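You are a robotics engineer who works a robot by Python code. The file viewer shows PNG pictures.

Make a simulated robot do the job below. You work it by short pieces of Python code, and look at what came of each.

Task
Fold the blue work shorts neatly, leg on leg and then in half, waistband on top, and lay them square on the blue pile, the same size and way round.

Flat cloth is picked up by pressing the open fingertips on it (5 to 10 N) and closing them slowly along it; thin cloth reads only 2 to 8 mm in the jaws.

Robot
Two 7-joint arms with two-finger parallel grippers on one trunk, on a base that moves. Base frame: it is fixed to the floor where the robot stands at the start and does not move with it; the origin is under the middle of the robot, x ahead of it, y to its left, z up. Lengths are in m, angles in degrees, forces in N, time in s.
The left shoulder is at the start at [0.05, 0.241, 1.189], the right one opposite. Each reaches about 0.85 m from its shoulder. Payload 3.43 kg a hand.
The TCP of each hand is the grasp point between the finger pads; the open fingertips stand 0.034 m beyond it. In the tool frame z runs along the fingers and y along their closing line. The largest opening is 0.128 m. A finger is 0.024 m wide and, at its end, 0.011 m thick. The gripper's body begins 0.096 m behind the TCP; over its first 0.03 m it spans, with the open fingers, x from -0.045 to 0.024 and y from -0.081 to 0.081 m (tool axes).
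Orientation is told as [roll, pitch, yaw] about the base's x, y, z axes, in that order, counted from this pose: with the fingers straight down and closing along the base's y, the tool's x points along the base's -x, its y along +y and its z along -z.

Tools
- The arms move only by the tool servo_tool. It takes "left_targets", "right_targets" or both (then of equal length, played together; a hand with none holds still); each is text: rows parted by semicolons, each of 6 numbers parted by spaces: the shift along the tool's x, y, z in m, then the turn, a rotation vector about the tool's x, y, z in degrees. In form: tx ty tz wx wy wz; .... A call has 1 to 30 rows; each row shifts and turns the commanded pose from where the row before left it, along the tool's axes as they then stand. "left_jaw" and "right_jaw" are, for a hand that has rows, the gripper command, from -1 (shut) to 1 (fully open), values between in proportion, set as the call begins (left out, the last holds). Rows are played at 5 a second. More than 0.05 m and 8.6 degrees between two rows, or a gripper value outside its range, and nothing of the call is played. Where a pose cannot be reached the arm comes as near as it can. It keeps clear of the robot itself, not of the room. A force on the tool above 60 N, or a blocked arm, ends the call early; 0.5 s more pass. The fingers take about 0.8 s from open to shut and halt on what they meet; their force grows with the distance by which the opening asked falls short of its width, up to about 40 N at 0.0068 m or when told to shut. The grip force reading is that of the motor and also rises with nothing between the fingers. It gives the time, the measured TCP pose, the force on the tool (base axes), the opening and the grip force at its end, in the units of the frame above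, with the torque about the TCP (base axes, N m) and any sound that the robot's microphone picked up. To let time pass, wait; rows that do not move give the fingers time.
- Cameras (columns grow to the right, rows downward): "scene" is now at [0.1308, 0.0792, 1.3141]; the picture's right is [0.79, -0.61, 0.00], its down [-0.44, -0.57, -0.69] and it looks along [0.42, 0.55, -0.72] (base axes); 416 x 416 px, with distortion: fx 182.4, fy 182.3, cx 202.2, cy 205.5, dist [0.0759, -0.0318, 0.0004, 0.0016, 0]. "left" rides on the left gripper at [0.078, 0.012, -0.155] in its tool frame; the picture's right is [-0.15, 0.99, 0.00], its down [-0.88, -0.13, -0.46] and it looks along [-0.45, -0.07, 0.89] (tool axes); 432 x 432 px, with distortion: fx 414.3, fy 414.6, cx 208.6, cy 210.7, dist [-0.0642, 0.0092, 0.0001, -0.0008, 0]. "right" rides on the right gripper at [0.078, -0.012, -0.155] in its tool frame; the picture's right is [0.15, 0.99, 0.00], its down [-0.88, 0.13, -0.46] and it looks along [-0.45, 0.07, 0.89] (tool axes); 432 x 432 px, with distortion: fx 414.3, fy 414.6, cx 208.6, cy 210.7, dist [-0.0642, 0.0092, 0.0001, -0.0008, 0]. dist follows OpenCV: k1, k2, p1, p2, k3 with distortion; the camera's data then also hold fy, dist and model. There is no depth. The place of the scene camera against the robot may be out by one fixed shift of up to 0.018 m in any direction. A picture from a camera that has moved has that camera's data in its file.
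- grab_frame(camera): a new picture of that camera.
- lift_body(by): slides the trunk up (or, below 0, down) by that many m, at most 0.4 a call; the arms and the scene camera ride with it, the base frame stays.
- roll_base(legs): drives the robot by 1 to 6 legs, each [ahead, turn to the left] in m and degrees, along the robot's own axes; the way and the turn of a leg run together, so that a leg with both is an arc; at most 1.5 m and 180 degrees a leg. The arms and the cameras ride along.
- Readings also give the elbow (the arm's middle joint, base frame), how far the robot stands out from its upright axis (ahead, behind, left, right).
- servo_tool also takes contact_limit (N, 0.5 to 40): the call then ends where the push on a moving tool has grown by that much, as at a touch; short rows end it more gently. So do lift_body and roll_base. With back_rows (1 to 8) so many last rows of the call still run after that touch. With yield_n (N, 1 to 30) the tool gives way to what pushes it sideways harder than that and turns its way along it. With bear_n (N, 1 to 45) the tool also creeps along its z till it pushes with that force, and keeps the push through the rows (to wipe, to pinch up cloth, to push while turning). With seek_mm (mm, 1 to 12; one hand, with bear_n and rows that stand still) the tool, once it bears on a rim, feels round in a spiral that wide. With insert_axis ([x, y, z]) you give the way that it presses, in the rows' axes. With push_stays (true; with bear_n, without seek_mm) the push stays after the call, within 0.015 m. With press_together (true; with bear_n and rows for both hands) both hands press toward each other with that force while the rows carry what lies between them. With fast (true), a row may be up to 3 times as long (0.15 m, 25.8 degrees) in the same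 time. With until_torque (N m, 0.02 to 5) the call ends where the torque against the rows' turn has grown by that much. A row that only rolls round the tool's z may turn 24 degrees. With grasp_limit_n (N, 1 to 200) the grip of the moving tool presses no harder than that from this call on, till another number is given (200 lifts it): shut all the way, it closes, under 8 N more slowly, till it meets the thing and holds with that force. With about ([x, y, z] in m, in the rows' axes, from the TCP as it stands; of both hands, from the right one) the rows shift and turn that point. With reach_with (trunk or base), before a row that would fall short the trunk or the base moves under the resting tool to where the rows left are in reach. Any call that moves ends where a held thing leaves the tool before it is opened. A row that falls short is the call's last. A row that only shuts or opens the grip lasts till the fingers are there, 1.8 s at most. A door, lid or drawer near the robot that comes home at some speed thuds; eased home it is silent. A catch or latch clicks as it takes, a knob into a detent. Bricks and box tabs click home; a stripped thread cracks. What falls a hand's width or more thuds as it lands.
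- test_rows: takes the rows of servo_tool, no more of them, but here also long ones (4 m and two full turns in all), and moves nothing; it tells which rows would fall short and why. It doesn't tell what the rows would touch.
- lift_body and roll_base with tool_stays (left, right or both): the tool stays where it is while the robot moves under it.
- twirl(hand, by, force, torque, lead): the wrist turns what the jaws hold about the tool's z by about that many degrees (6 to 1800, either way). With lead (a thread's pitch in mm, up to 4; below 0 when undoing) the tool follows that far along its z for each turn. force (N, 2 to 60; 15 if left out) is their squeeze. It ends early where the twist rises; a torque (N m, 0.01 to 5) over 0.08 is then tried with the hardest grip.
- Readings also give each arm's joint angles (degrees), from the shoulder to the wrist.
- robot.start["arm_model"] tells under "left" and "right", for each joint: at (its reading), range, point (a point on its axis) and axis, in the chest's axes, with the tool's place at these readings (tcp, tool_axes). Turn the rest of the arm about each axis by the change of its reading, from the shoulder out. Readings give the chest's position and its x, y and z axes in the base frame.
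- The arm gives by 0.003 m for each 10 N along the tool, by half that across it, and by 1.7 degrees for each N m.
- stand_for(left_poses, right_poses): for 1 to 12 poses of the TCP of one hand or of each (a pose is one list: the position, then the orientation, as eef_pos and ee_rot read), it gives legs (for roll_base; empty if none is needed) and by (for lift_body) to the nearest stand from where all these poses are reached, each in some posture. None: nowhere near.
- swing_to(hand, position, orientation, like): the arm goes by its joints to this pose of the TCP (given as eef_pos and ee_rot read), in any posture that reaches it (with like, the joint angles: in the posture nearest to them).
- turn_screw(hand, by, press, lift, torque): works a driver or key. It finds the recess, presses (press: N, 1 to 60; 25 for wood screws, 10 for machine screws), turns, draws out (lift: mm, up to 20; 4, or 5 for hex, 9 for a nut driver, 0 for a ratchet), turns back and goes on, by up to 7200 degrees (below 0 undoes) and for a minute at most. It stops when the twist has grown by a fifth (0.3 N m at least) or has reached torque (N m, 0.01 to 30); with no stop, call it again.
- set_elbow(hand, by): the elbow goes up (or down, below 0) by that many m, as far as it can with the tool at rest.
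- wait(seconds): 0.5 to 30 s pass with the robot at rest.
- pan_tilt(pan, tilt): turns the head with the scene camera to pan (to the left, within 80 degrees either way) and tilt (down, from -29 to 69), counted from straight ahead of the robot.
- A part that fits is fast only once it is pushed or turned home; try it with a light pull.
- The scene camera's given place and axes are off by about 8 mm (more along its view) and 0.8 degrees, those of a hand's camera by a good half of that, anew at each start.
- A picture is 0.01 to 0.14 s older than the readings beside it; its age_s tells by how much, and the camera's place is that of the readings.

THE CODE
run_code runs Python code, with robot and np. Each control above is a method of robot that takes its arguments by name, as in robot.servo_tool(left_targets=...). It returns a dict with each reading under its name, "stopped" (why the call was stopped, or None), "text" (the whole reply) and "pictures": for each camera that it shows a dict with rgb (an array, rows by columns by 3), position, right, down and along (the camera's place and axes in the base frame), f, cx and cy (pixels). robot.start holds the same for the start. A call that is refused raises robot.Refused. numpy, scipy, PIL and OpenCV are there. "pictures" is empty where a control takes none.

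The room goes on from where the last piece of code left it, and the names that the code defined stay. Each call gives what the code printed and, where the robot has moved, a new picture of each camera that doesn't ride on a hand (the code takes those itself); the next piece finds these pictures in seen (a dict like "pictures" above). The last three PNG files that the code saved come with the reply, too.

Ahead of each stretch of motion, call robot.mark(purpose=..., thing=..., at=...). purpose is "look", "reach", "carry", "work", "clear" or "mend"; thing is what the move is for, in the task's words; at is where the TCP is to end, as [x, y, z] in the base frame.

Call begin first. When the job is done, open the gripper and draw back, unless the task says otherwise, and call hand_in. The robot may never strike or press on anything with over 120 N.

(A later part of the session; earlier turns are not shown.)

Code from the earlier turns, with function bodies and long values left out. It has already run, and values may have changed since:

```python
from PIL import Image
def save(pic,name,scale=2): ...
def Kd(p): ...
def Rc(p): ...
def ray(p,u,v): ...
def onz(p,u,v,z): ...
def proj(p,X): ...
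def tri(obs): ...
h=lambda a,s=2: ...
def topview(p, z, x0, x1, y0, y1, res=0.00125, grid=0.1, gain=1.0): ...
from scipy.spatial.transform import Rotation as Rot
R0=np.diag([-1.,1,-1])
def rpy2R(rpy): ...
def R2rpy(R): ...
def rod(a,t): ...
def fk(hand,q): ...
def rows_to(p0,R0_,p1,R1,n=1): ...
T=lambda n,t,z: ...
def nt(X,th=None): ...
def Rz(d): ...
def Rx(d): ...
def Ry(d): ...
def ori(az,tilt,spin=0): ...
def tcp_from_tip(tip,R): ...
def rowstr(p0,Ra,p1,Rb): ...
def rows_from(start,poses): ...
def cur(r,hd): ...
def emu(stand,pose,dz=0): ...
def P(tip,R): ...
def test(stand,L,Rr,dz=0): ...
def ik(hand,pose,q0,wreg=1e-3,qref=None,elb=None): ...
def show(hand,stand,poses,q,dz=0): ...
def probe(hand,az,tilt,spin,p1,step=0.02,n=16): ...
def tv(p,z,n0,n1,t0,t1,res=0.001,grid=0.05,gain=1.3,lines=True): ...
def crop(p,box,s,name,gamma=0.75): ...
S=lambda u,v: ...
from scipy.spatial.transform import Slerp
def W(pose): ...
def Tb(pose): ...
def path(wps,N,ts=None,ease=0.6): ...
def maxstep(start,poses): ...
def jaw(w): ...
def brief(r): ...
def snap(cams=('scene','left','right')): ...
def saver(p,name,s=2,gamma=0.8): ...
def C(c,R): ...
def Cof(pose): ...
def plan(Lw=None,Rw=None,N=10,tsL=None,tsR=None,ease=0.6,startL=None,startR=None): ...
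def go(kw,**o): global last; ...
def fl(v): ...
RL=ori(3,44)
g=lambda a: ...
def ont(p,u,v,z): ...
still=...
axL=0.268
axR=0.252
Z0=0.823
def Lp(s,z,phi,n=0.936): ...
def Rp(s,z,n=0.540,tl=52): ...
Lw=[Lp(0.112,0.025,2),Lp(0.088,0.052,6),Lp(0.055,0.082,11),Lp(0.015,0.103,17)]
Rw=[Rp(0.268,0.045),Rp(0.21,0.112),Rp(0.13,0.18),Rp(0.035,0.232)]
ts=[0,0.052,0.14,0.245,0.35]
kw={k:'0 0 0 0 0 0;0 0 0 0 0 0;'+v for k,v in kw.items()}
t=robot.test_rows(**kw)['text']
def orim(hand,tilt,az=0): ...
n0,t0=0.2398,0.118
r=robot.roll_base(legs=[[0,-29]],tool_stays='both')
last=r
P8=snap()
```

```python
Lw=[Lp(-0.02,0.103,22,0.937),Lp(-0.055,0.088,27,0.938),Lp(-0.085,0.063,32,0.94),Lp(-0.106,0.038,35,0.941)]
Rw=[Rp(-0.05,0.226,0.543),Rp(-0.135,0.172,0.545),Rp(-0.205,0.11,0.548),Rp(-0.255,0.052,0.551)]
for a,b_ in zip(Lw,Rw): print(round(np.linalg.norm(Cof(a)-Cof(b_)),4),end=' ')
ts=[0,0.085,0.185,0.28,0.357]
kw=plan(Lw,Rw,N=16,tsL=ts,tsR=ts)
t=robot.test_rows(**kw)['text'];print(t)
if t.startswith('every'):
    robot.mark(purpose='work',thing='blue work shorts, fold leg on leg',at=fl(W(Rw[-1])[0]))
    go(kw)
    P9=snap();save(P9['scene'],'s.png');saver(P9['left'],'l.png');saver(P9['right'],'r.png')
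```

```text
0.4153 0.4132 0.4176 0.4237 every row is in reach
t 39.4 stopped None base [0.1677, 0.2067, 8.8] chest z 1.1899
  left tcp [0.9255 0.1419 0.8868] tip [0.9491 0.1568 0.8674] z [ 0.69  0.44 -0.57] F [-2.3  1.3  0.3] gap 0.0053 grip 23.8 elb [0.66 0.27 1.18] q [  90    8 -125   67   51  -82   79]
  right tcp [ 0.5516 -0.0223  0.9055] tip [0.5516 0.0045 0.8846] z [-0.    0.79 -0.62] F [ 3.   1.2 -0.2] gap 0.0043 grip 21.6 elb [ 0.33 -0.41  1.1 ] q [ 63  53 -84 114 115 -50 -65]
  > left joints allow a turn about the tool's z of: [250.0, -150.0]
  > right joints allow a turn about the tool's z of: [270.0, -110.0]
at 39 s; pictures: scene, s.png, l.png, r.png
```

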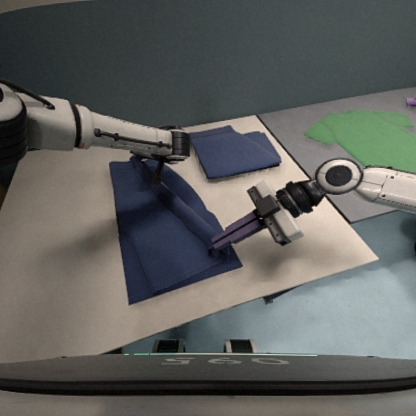

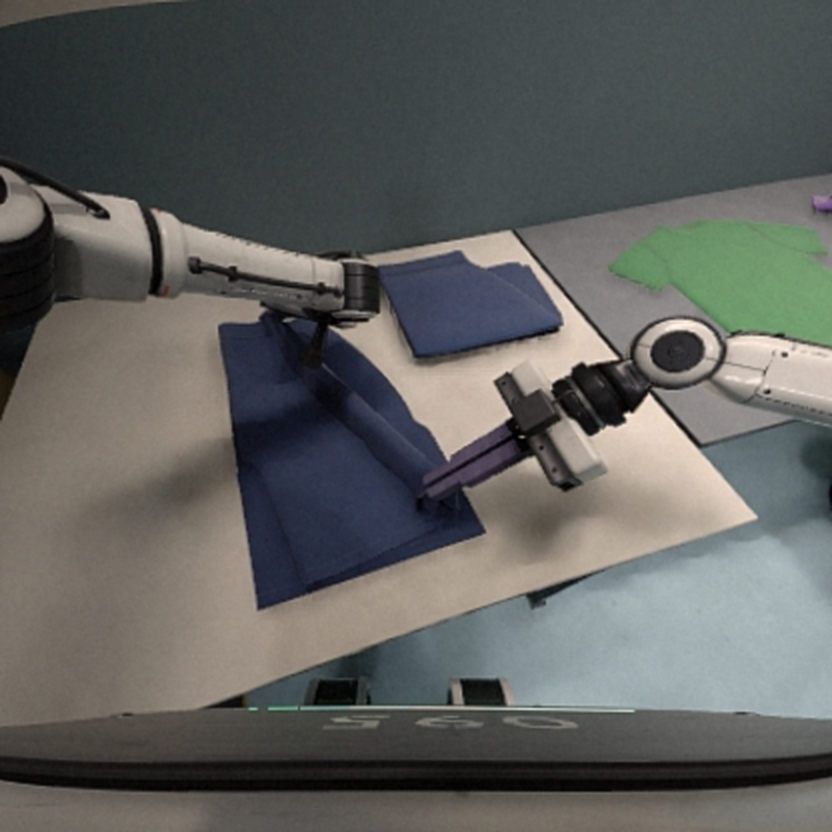

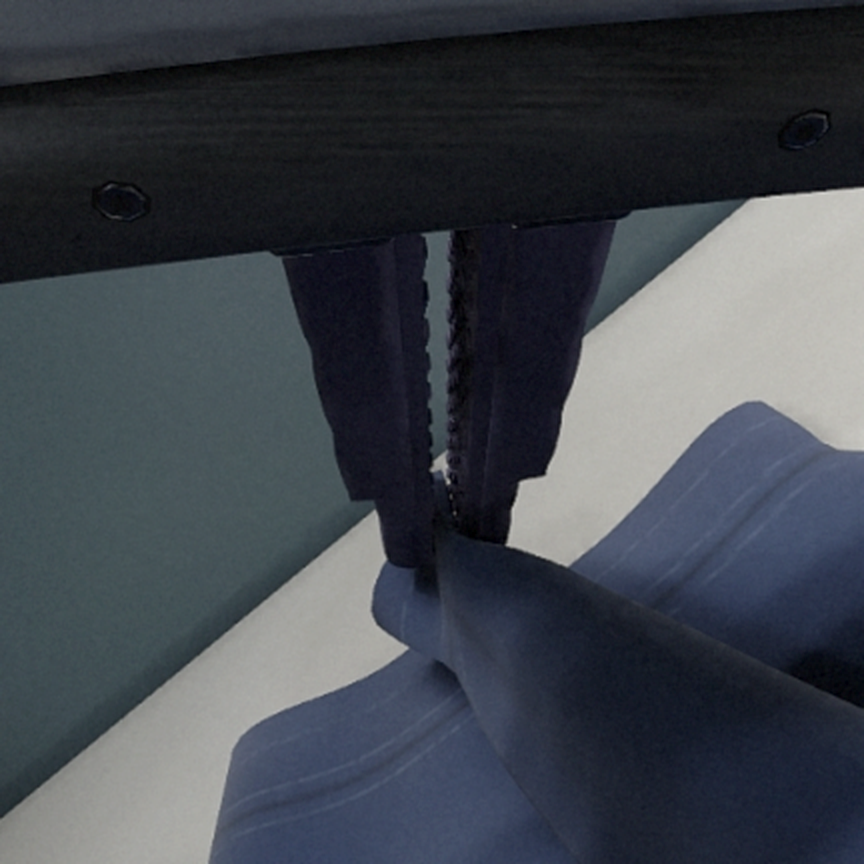

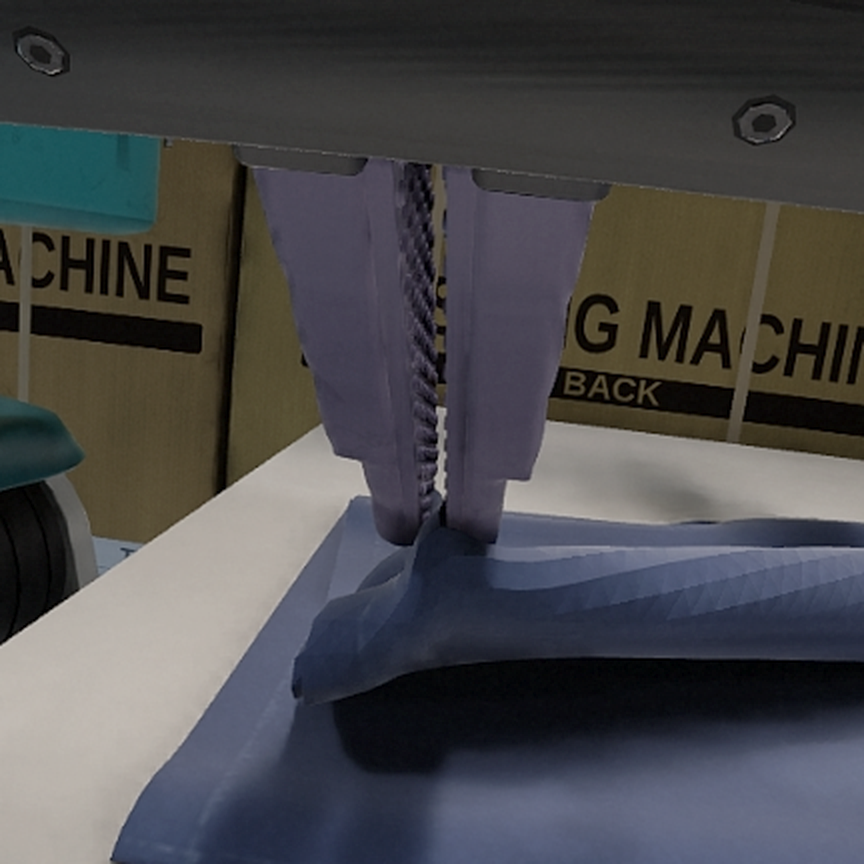

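```python
Image.fromarray(tv(P9['scene'],0.832,0.42,1.05,-0.15,0.35,res=0.0006,gain=1.9)).save('b.png')
crop(P9['scene'],(95,135,265,315),6,'c.png',0.55)
```

```text
at 39 s; pictures: b.png, c.png
```

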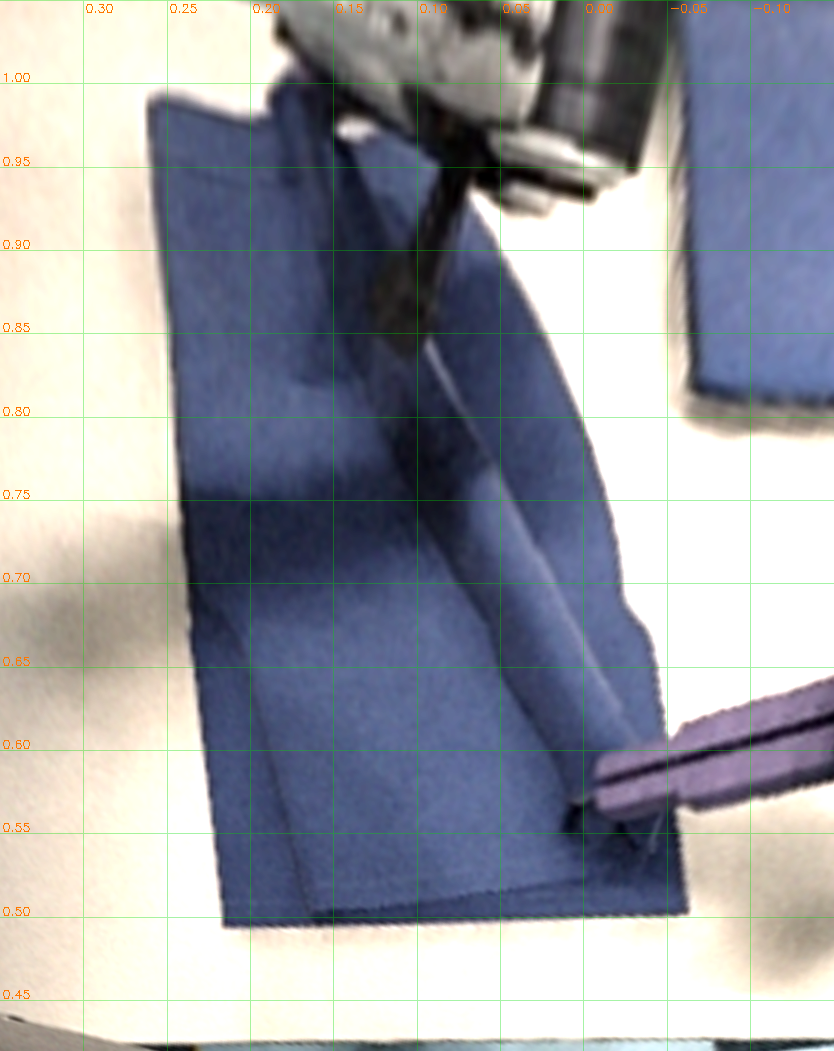

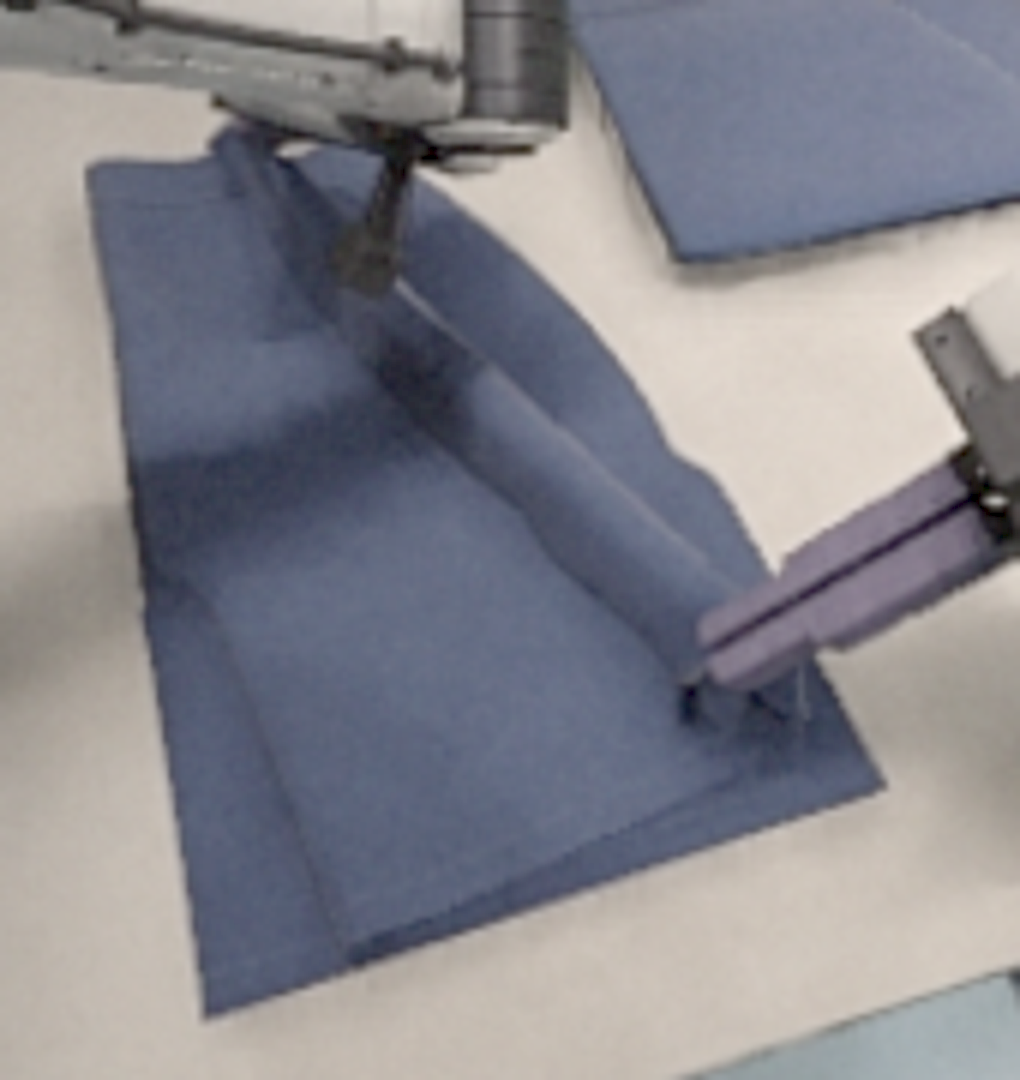

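```python
Lw=[Lp(-0.075,0.07,31,0.94),Lp(-0.035,0.10,24,0.939),Lp(0.012,0.11,18,0.938),Lp(0.012,0.108,18,0.938),Lp(-0.015,0.10,23,0.94),Lp(-0.04,0.082,28,0.941)]
Rw=[Rp(-0.18,0.13,0.549),Rp(-0.08,0.215,0.547),Rp(0.02,0.252,0.545),Rp(0.015,0.243,0.545),Rp(-0.04,0.208,0.547),Rp(-0.095,0.155,0.549)]
for a,b_ in zip(Lw,Rw): print(round(np.linalg.norm(Cof(a)-Cof(b_)),4),end=' ')
ts=[0,0.11,0.24,0.37,0.44,0.56,0.69]
kw=plan(Lw,Rw,N=28,tsL=ts,tsR=ts,ease=0.3)
t=robot.test_rows(**kw)['text'];print(t)
if t.startswith('every'):
    robot.mark(purpose='mend',thing='blue work shorts, lay leg on leg evenly',at=fl(W(Rw[-1])[0]))
    go(kw)
    P10=snap();save(P10['scene'],'s.png');saver(P10['left'],'l.png')
    Image.fromarray(tv(P10['scene'],0.832,0.42,1.05,-0.15,0.35,res=0.0006,gain=1.9)).save('b.png')
```

```text
0.4137 0.413 0.4179 0.4157 0.4096 0.405 every row is in reach
t 45.5 stopped None base [0.1677, 0.2067, 8.8] chest z 1.1941
  left tcp [0.9264 0.2125 0.934 ] tip [0.95   0.2251 0.913 ] z [ 0.69  0.37 -0.62] F [-2.4  1.3  0.3] gap 0.0053 grip 23.9 elb [0.66 0.37 1.22] q [  98   25 -124   86   49  -80   83]
  right tcp [0.5481 0.1375 1.008 ] tip [0.5481 0.1643 0.987 ] z [-0.    0.79 -0.62] F [ 2.1 -1.3 -0.4] gap 0.0043 grip 21.4 elb [ 0.45 -0.33  1.15] q [ 80  29 -88 120  99 -42 -23]
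  > left joints allow a turn about the tool's z of: [260.0, -160.0]
  > right joints allow a turn about the tool's z of: [240.0, -150.0]
at 46 s; pictures: scene, s.png, l.png, b.png
```

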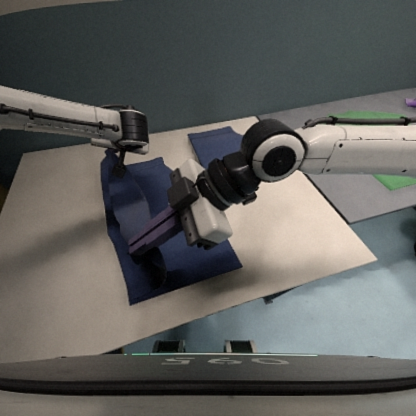

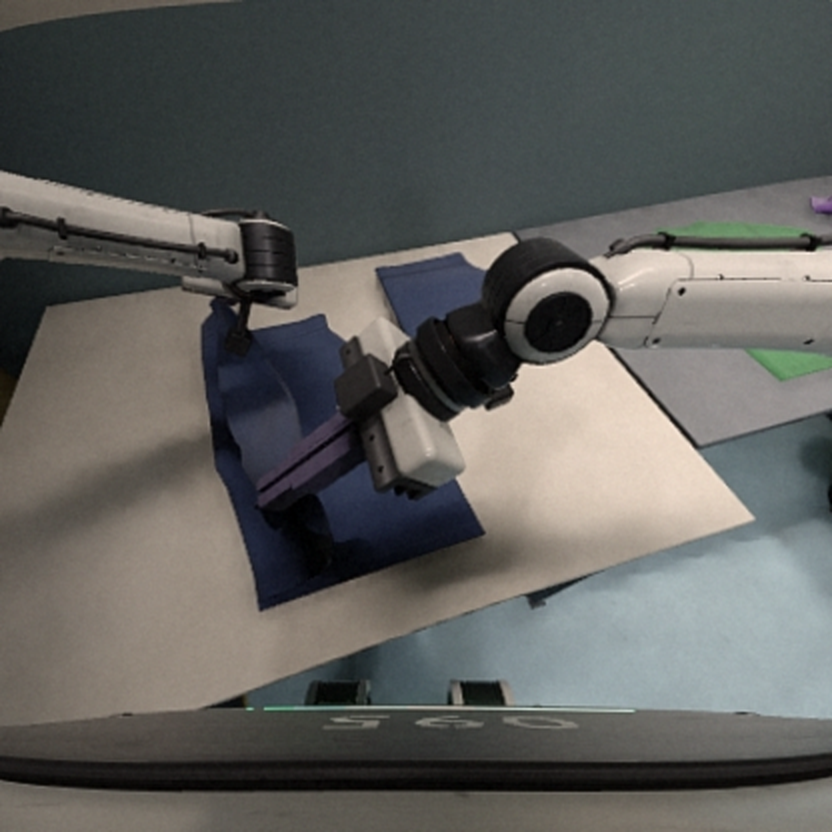

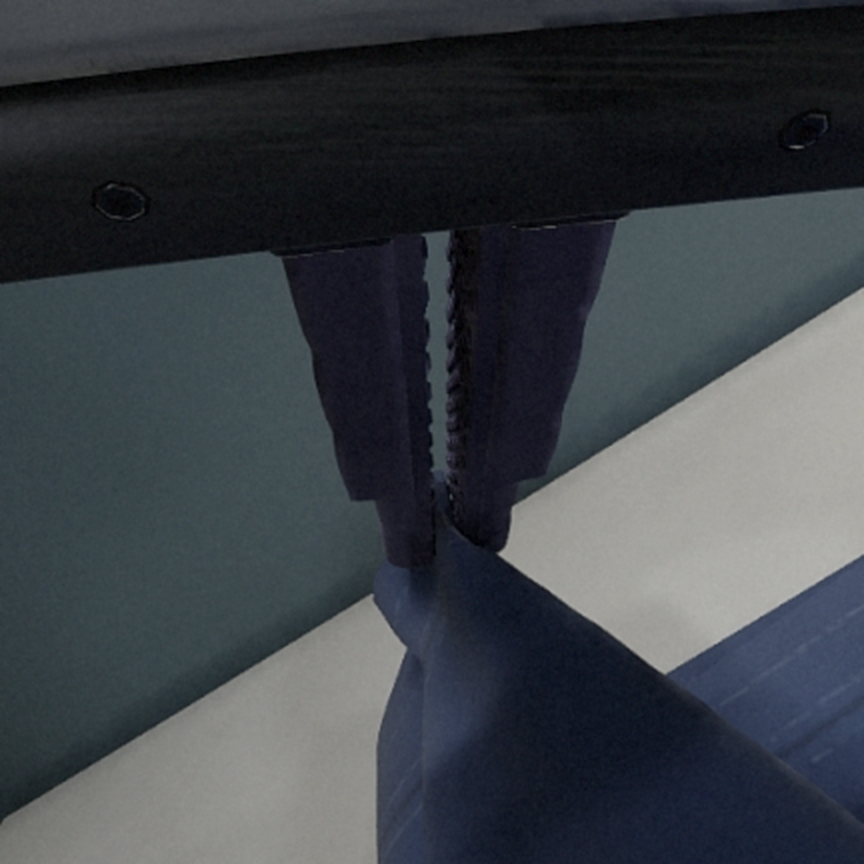

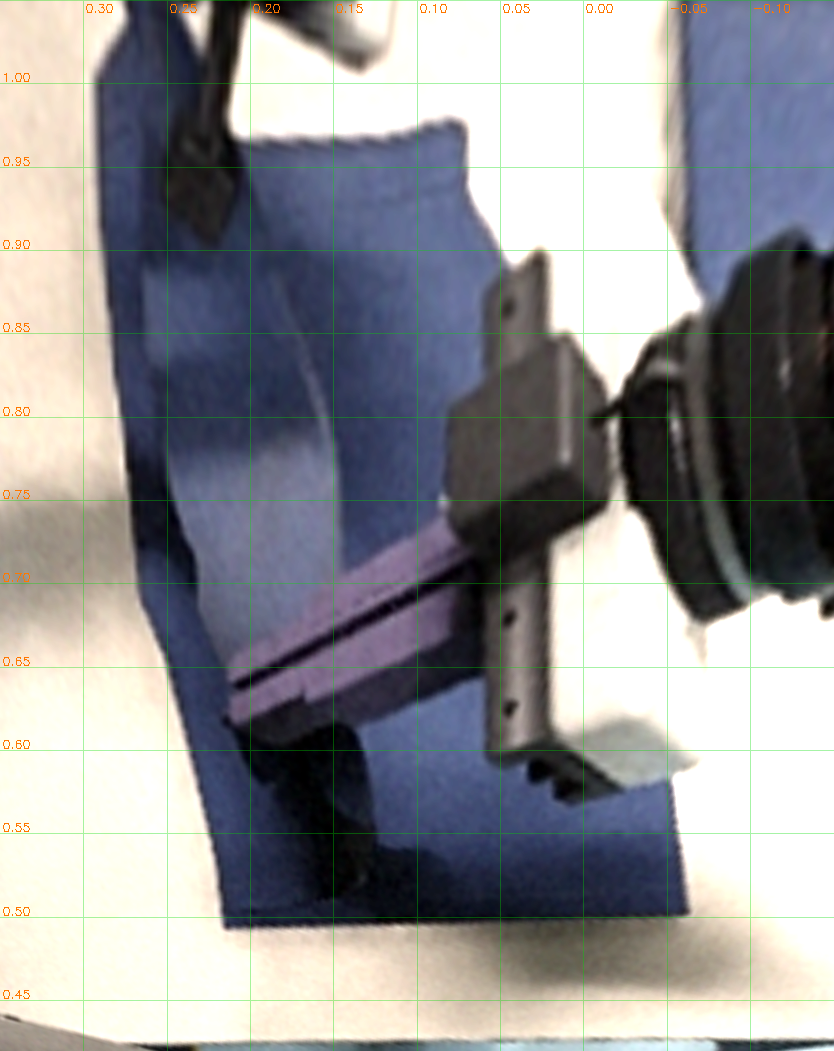

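```python
Lw=[Lp(-0.068,0.062,32,0.943),Lp(-0.088,0.044,35,0.945),Lp(-0.099,0.032,37,0.946)]
Rw=[Rp(-0.15,0.106,0.547,57),Rp(-0.2,0.058,0.550,61),Rp(-0.232,0.03,0.553,63)]
for a,b_ in zip(Lw,Rw): print(round(np.linalg.norm(Cof(a)-Cof(b_)),4),end=' ')
ts=[0,0.074,0.143,0.187]
kw=plan(Lw,Rw,N=11,tsL=ts,tsR=ts,ease=0.5)
t=robot.test_rows(**kw)['text'];print(t)
if t.startswith('every'):
    robot.mark(purpose='work',thing='blue work shorts, fold leg on leg',at=fl(W(Rw[-1])[0]))
    go(kw)
    P11=snap();saver(P11['right'],'r.png');saver(P11['left'],'l.png')
    Image.fromarray(tv(P11['scene'],0.832,0.42,1.05,-0.15,0.35,res=0.0006,gain=1.9)).save('b.png')
```

```text
0.4103 0.4155 0.4203 every row is in reach
t 48.8 stopped None base [0.1677, 0.2067, 8.8] chest z 1.1932
  left tcp [0.9303 0.1484 0.881 ] tip [0.954  0.164  0.8623] z [ 0.7   0.46 -0.55] F [-2.2  1.6  0.3] gap 0.0053 grip 23.7 elb [0.66 0.27 1.17] q [  87    7 -124   64   49  -82   77]
  right tcp [ 0.5534 -0.0045  0.8797] tip [0.5534 0.0258 0.8642] z [ 0.    0.89 -0.46] F [ 0.2  0.1 -0.6] gap 0.0043 grip 21.6 elb [ 0.32 -0.39  1.06] q [ 51  50 -80 106 125 -48 -82]
  > left joints allow a turn about the tool's z of: [250.0, -150.0]
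  > right joints allow a turn about the tool's z of: [280.0, -100.0]
at 49 s; pictures: scene, r.png, l.png, b.png
```

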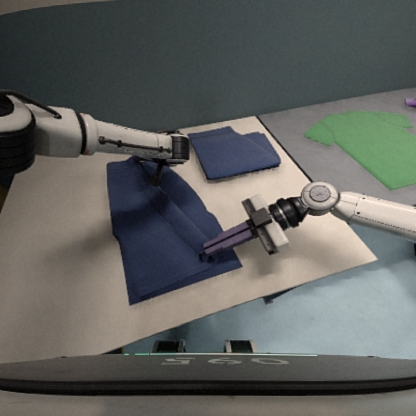

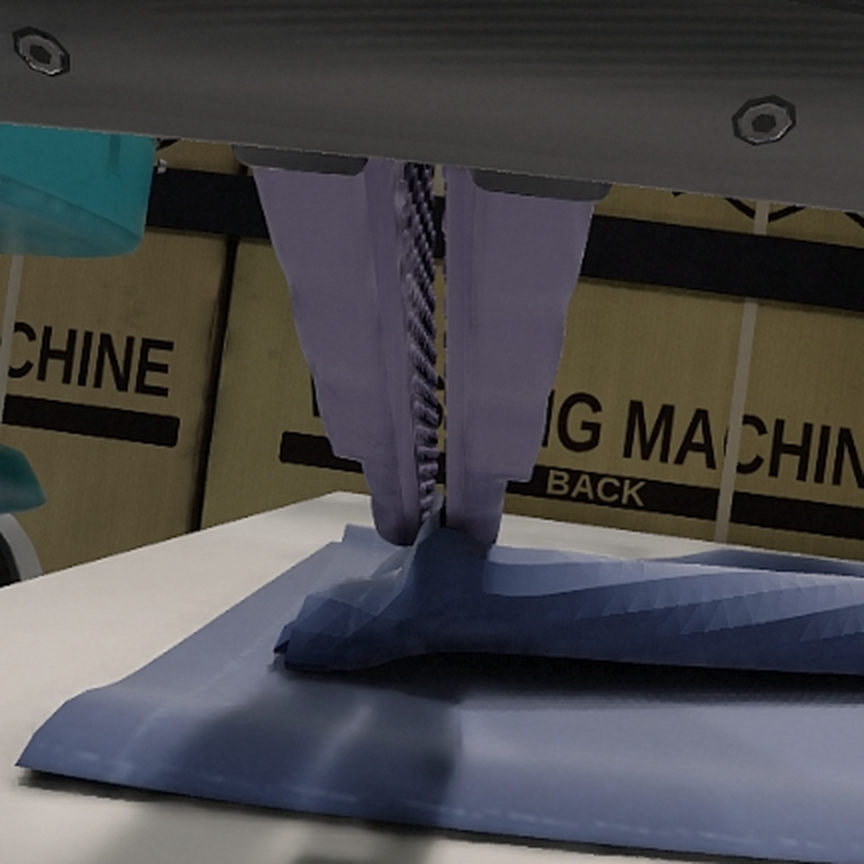

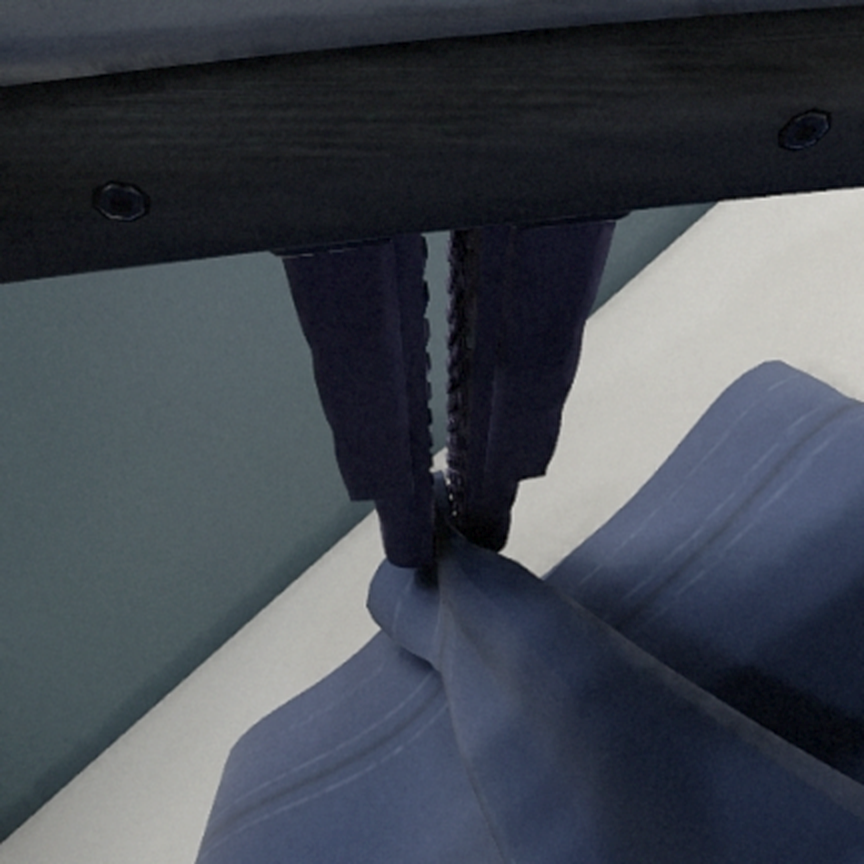

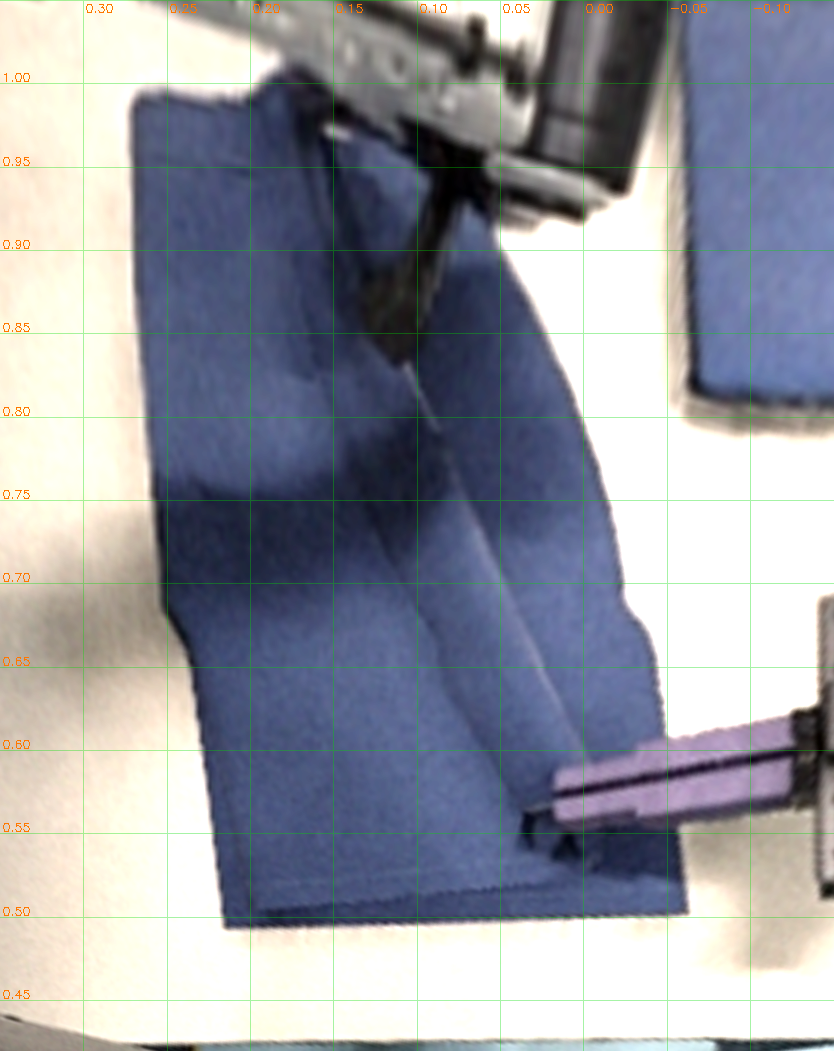

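```python
robot.mark(purpose='clear',thing='blue work shorts, let go of the corners',at=fl(last['right_eef_pos']))
go(dict(left_targets=still(3),right_targets=still(3)),left_jaw=jaw(0.055),right_jaw=jaw(0.055))
P12=snap();saver(P12['right'],'r.png');saver(P12['left'],'l.png')
Image.fromarray(tv(P12['scene'],0.832,0.42,1.05,-0.15,0.35,res=0.0006,gain=1.9)).save('b.png')
```

```text
t 50.4 stopped None base [0.1677, 0.2067, 8.8] chest z 1.1932
  left tcp [0.9305 0.1486 0.8805] tip [0.9542 0.1642 0.8617] z [ 0.7   0.46 -0.55] F [-0.9  1.8  1.1] gap 0.0554 grip 0.1 elb [0.66 0.27 1.17] q [  87    7 -124   64   48  -82   77]
  right tcp [ 0.5533 -0.0044  0.8793] tip [0.5535 0.0258 0.8638] z [ 0.01  0.89 -0.46] F [-0.6 -0.4 -0.3] gap 0.0547 grip 0.1 elb [ 0.32 -0.39  1.06] q [ 50  50 -79 106 125 -48 -82]
  > left joints allow a turn about the tool's z of: [250.0, -150.0]
  > right joints allow a turn about the tool's z of: [280.0, -100.0]
at 50 s; pictures: scene, r.png, l.png, b.png
```

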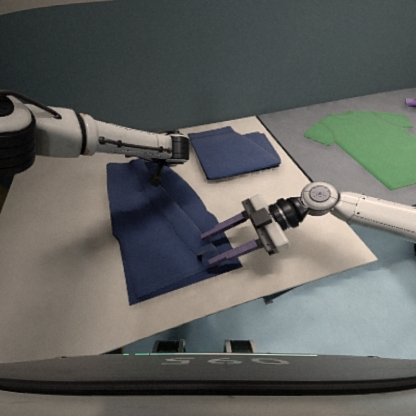

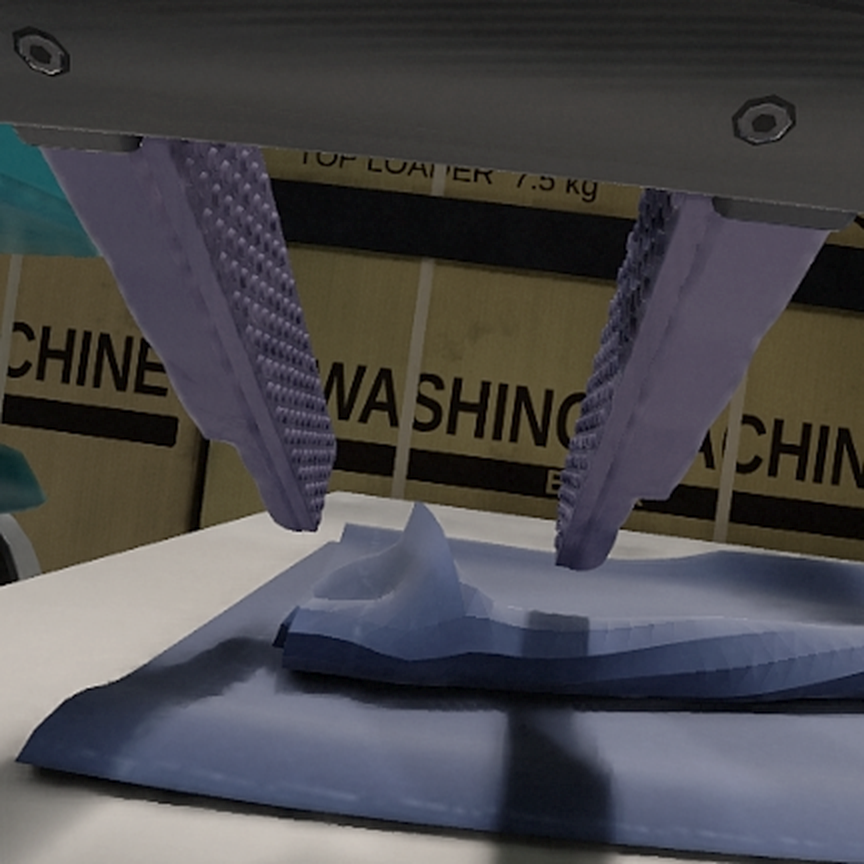

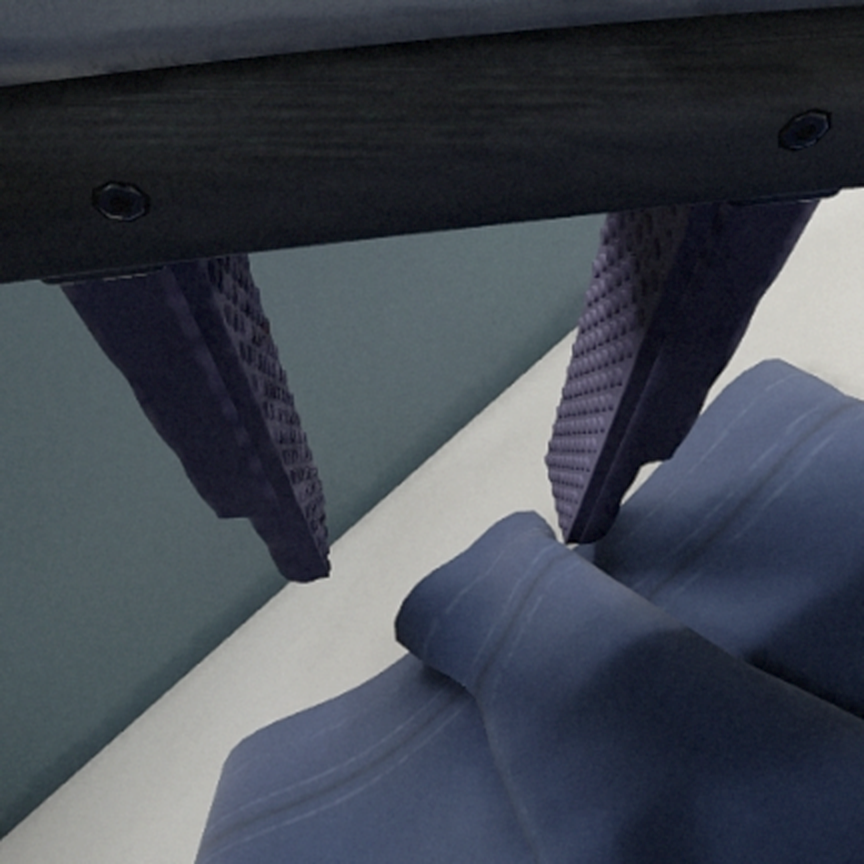

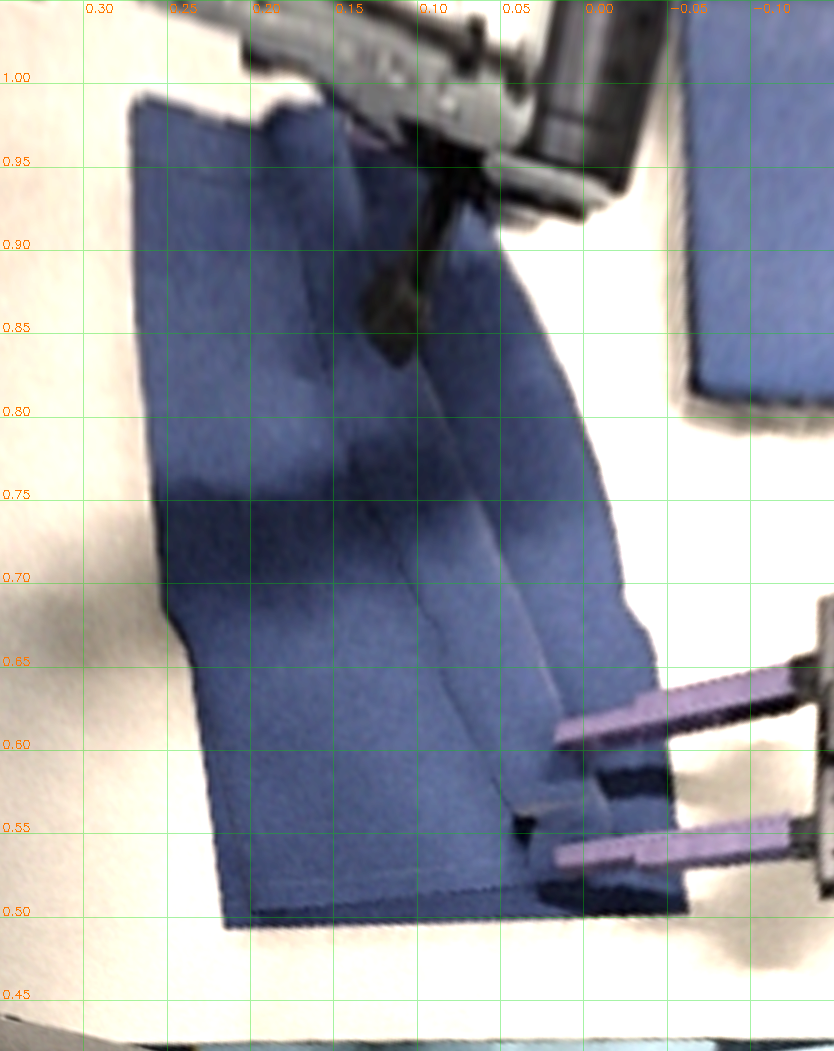

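```python
SL=ori(-90+14,22)      # fingers lean to the right, camera on the left
SR=ori(90+20,0)        # upright, camera on the right
pl0=Tb(cur(last,'left'));pr0=Tb(cur(last,'right'))
mid=lambda A,B,f:Slerp([0,1],Rot.from_matrix([A,B]))(f).as_matrix()
Lw=[(pl0[0]+[-0.008,-0.005,0.035],mid(pl0[1],SL,0.08)),P([0.885,0.19,0.905],mid(pl0[1],SL,0.6)),P([0.85,0.205,0.872],SL)]
Rw=[(pr0[0]+[0,0,0.035],mid(pr0[1],SR,0.08)),P([0.58,0.07,0.9],mid(pr0[1],SR,0.6)),P([0.592,0.10,0.872],SR)]
ts=[0,0.2,0.65,1]
kw=plan(Lw,Rw,N=20,tsL=ts,tsR=ts,ease=0.3)
t=robot.test_rows(**kw)['text'];print(t)
if t.startswith('every'):
    robot.mark(purpose='mend',thing='blue work shorts, turned-back edge',at=fl(W(Rw[-1])[0]))
    go(kw,left_jaw=jaw(0.115),right_jaw=jaw(0.12))
    P13=snap();saver(P13['right'],'r.png');saver(P13['left'],'l.png')
    Image.fromarray(tv(P13['scene'],0.832,0.42,1.05,-0.15,0.35,res=0.0006,gain=1.9)).save('b.png')
```

```text
every row is in reach
t 54.9 stopped None base [0.1677, 0.2067, 8.8] chest z 1.1949
  left tcp [0.8472 0.2171 0.9044] tip [0.8503 0.2048 0.8729] z [ 0.09 -0.36 -0.93] F [-1.3 -0.   0.9] gap 0.1147 grip 0.1 elb [0.62 0.5  1.21] q [  97   51 -114   84  109  -54  -35]
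  right tcp [0.5913 0.0992 0.9058] tip [0.5912 0.0994 0.8718] z [-0.  0. -1.] F [ 1.  -1.5  0.4] gap 0.1195 grip 0.1 elb [ 0.53 -0.19  1.19] q [  90   -1 -100   96   89  -80  -29]
  > left joints allow a turn about the tool's z of: [140.0, -220.0]
  > right joints allow a turn about the tool's z of: [200.0, -140.0]
at 55 s; pictures: scene, r.png, l.png, b.png
```

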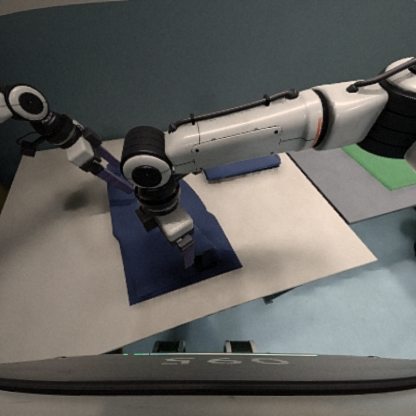

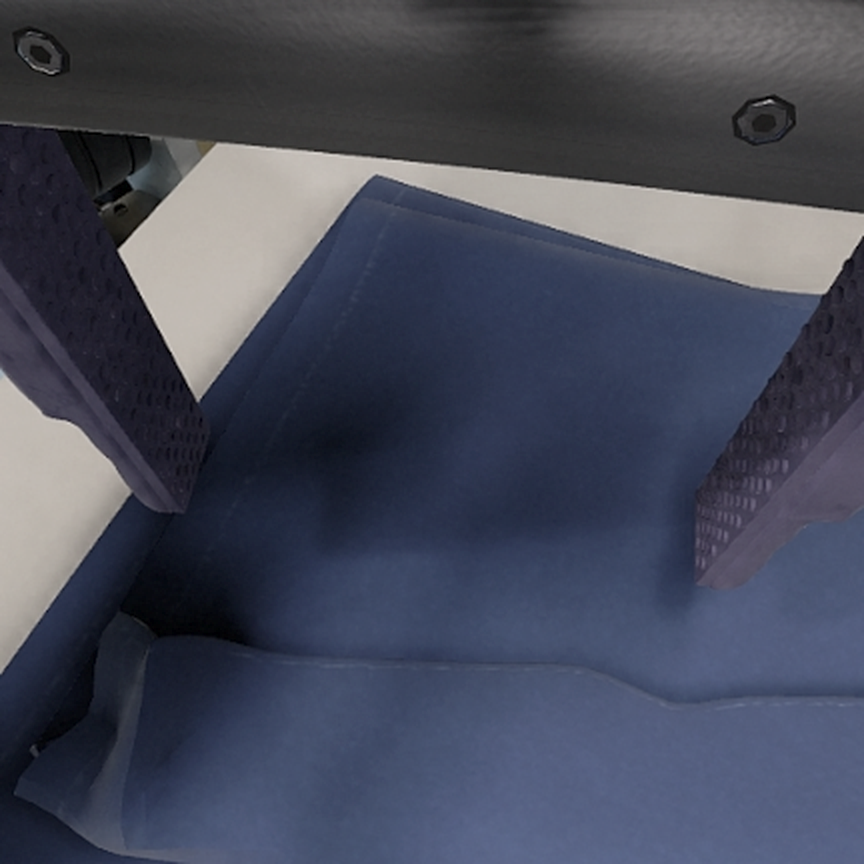

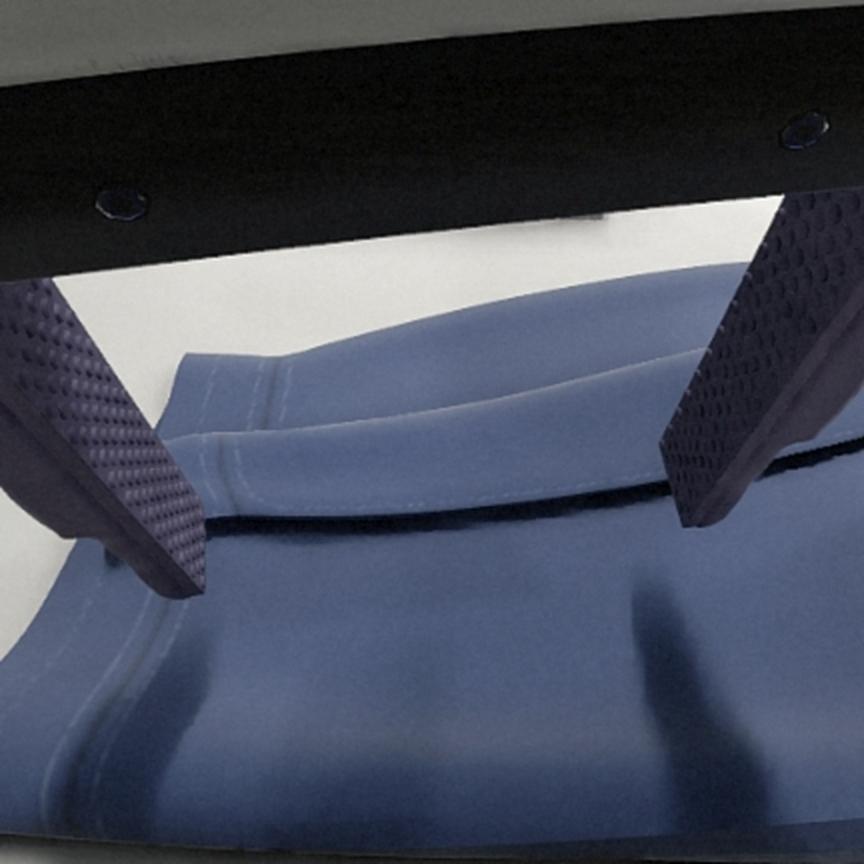

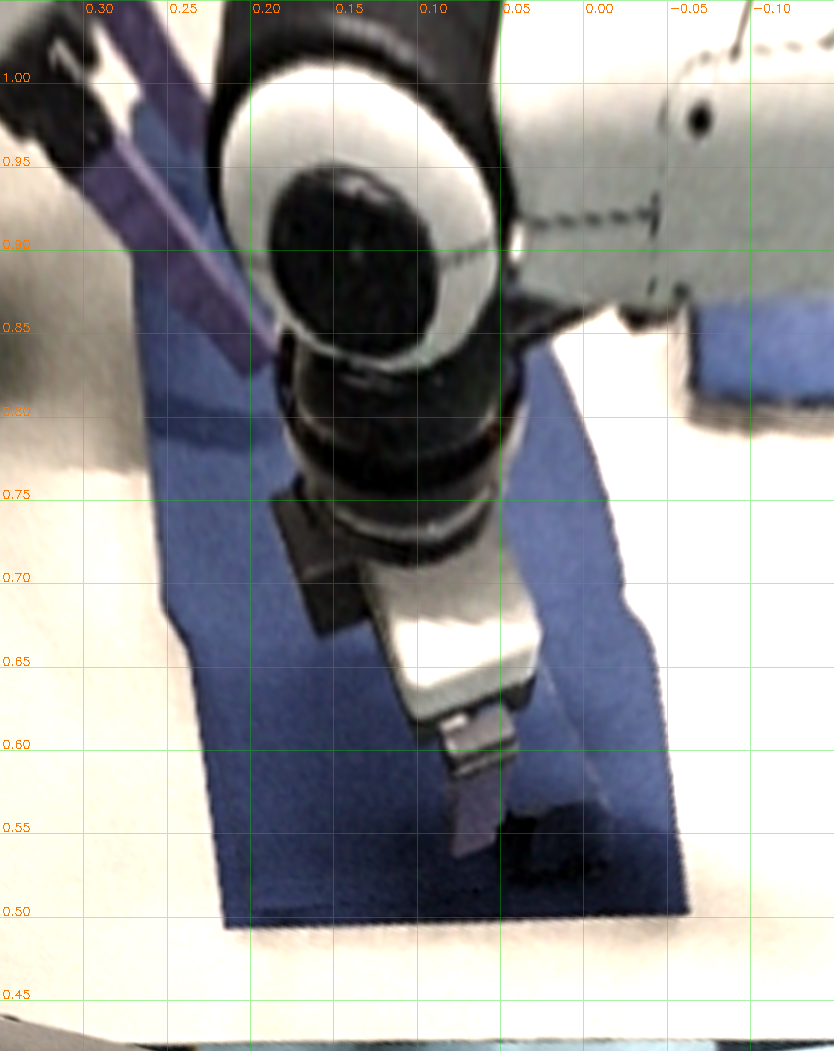

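```python
for nm,obs in [('top inner hem',[(P12['right'],g(345),g(526)),(P13['right'],g(361),g(197))]),('low inner hem',[(P12['right'],g(330),g(543)),(P13['right'],g(376),g(176))]),
  ('pinch ridge',[(P12['right'],g(419),g(502)),(P13['right'],g(152),g(642))]),('low waist corner',[(P12['left'],g(775),g(359)),(P13['left'],g(186),g(353))]),
  ('band stitch under flap',[(P12['left'],g(250),g(812)),(P13['left'],g(66),g(800))])]:
    X,e=tri(obs);print(nm,nt(X).round(4),e)
a=tv(P13['left'],0.838,0.48,1.0,-0.1,0.3,res=0.0006,gain=1.5,grid=0.02);b=tv(P13['right'],0.838,0.48,1.0,-0.1,0.3,res=0.0006,gain=1.9,grid=0.02)
Image.fromarray(np.hstack([a,b])).save('b.png')
```

```text
top inner hem [0.4981 0.2059 0.834 ] [0.0004, 0.0004]
low inner hem [0.4889 0.2283 0.8213] [0.0007, 0.0007]
pinch ridge [0.5454 0.0375 0.8635] [0.0006, 0.0006]
low waist corner [0.9763 0.0772 0.8249] [0.001, 0.001]
band stitch under flap [0.9427 0.265  0.8325] [0.0057, 0.0057]
at 55 s; pictures: b.png
```

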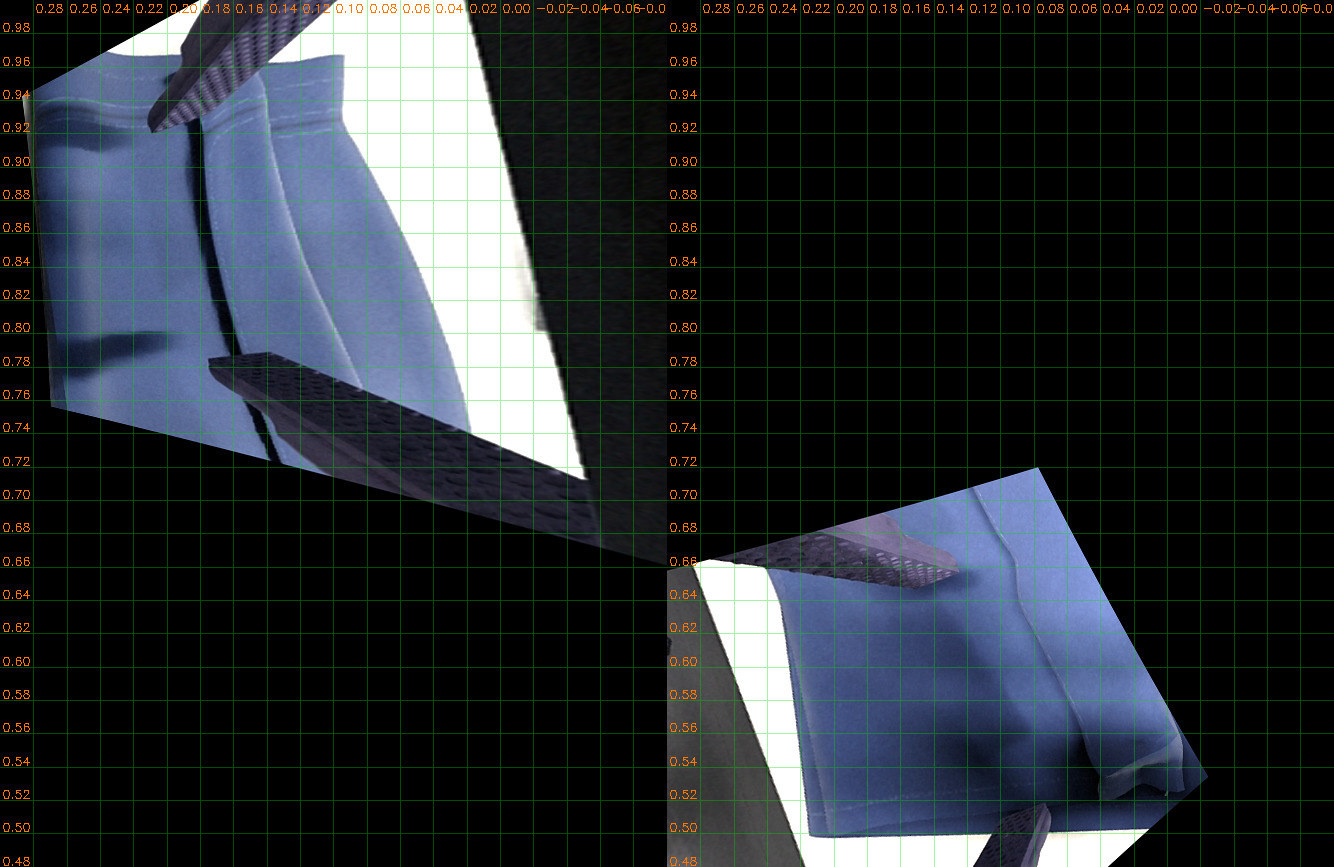

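```python
SLv=ori(-90+15,2)
Lw=[P([0.864,0.212,0.845],ori(-75,8)),P([0.866,0.205,0.834],SLv),P([0.869,0.175,0.8335],ori(-73,2)),P([0.873,0.13,0.834],ori(-69,2))]
Rw=[P([0.592,0.097,0.846],SR),P([0.593,0.09,0.8335],SR),P([0.596,0.062,0.833],ori(108,0)),P([0.601,0.02,0.8335],ori(115-10,0))]
ts=[0,0.25,0.4,0.65,1]
kw=plan(Lw,Rw,N=15,tsL=ts,tsR=ts,ease=0.3)
t=robot.test_rows(**kw)['text'];print(t)
if t.startswith('every'):
    robot.mark(purpose='mend',thing='blue work shorts, brush the turned-back edge flat',at=fl(W(Rw[-1])[0]))
    go(kw)
    P14=snap();saver(P14['right'],'r.png');saver(P14['left'],'l.png')
    Image.fromarray(tv(P14['scene'],0.832,0.42,1.05,-0.15,0.35,res=0.0006,gain=1.9)).save('b.png')
```

```text
every row is in reach
t 58.4 stopped None base [0.1677, 0.2067, 8.8] chest z 1.1923
  left tcp [0.8725 0.131  0.8675] tip [0.8729 0.1301 0.8335] z [ 0.01 -0.03 -1.  ] F [-1.7 -0.3 -0.6] gap 0.1147 grip 0.1 elb [0.66 0.34 1.2 ] q [  93   19 -117   55  109  -69  -22]
  right tcp [0.6011 0.0208 0.8678] tip [0.6013 0.0208 0.8338] z [ 0. -0. -1.] F [-0.5  0.6  1.2] gap 0.1198 grip 0.3 elb [ 0.51 -0.25  1.18] q [  89   12 -105  102   85  -76  -30]
  > left joints allow a turn about the tool's z of: [150.0, -200.0]
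  > right joints allow a turn about the tool's z of: [200.0, -140.0]
at 59 s; pictures: scene, r.png, l.png, b.png
```

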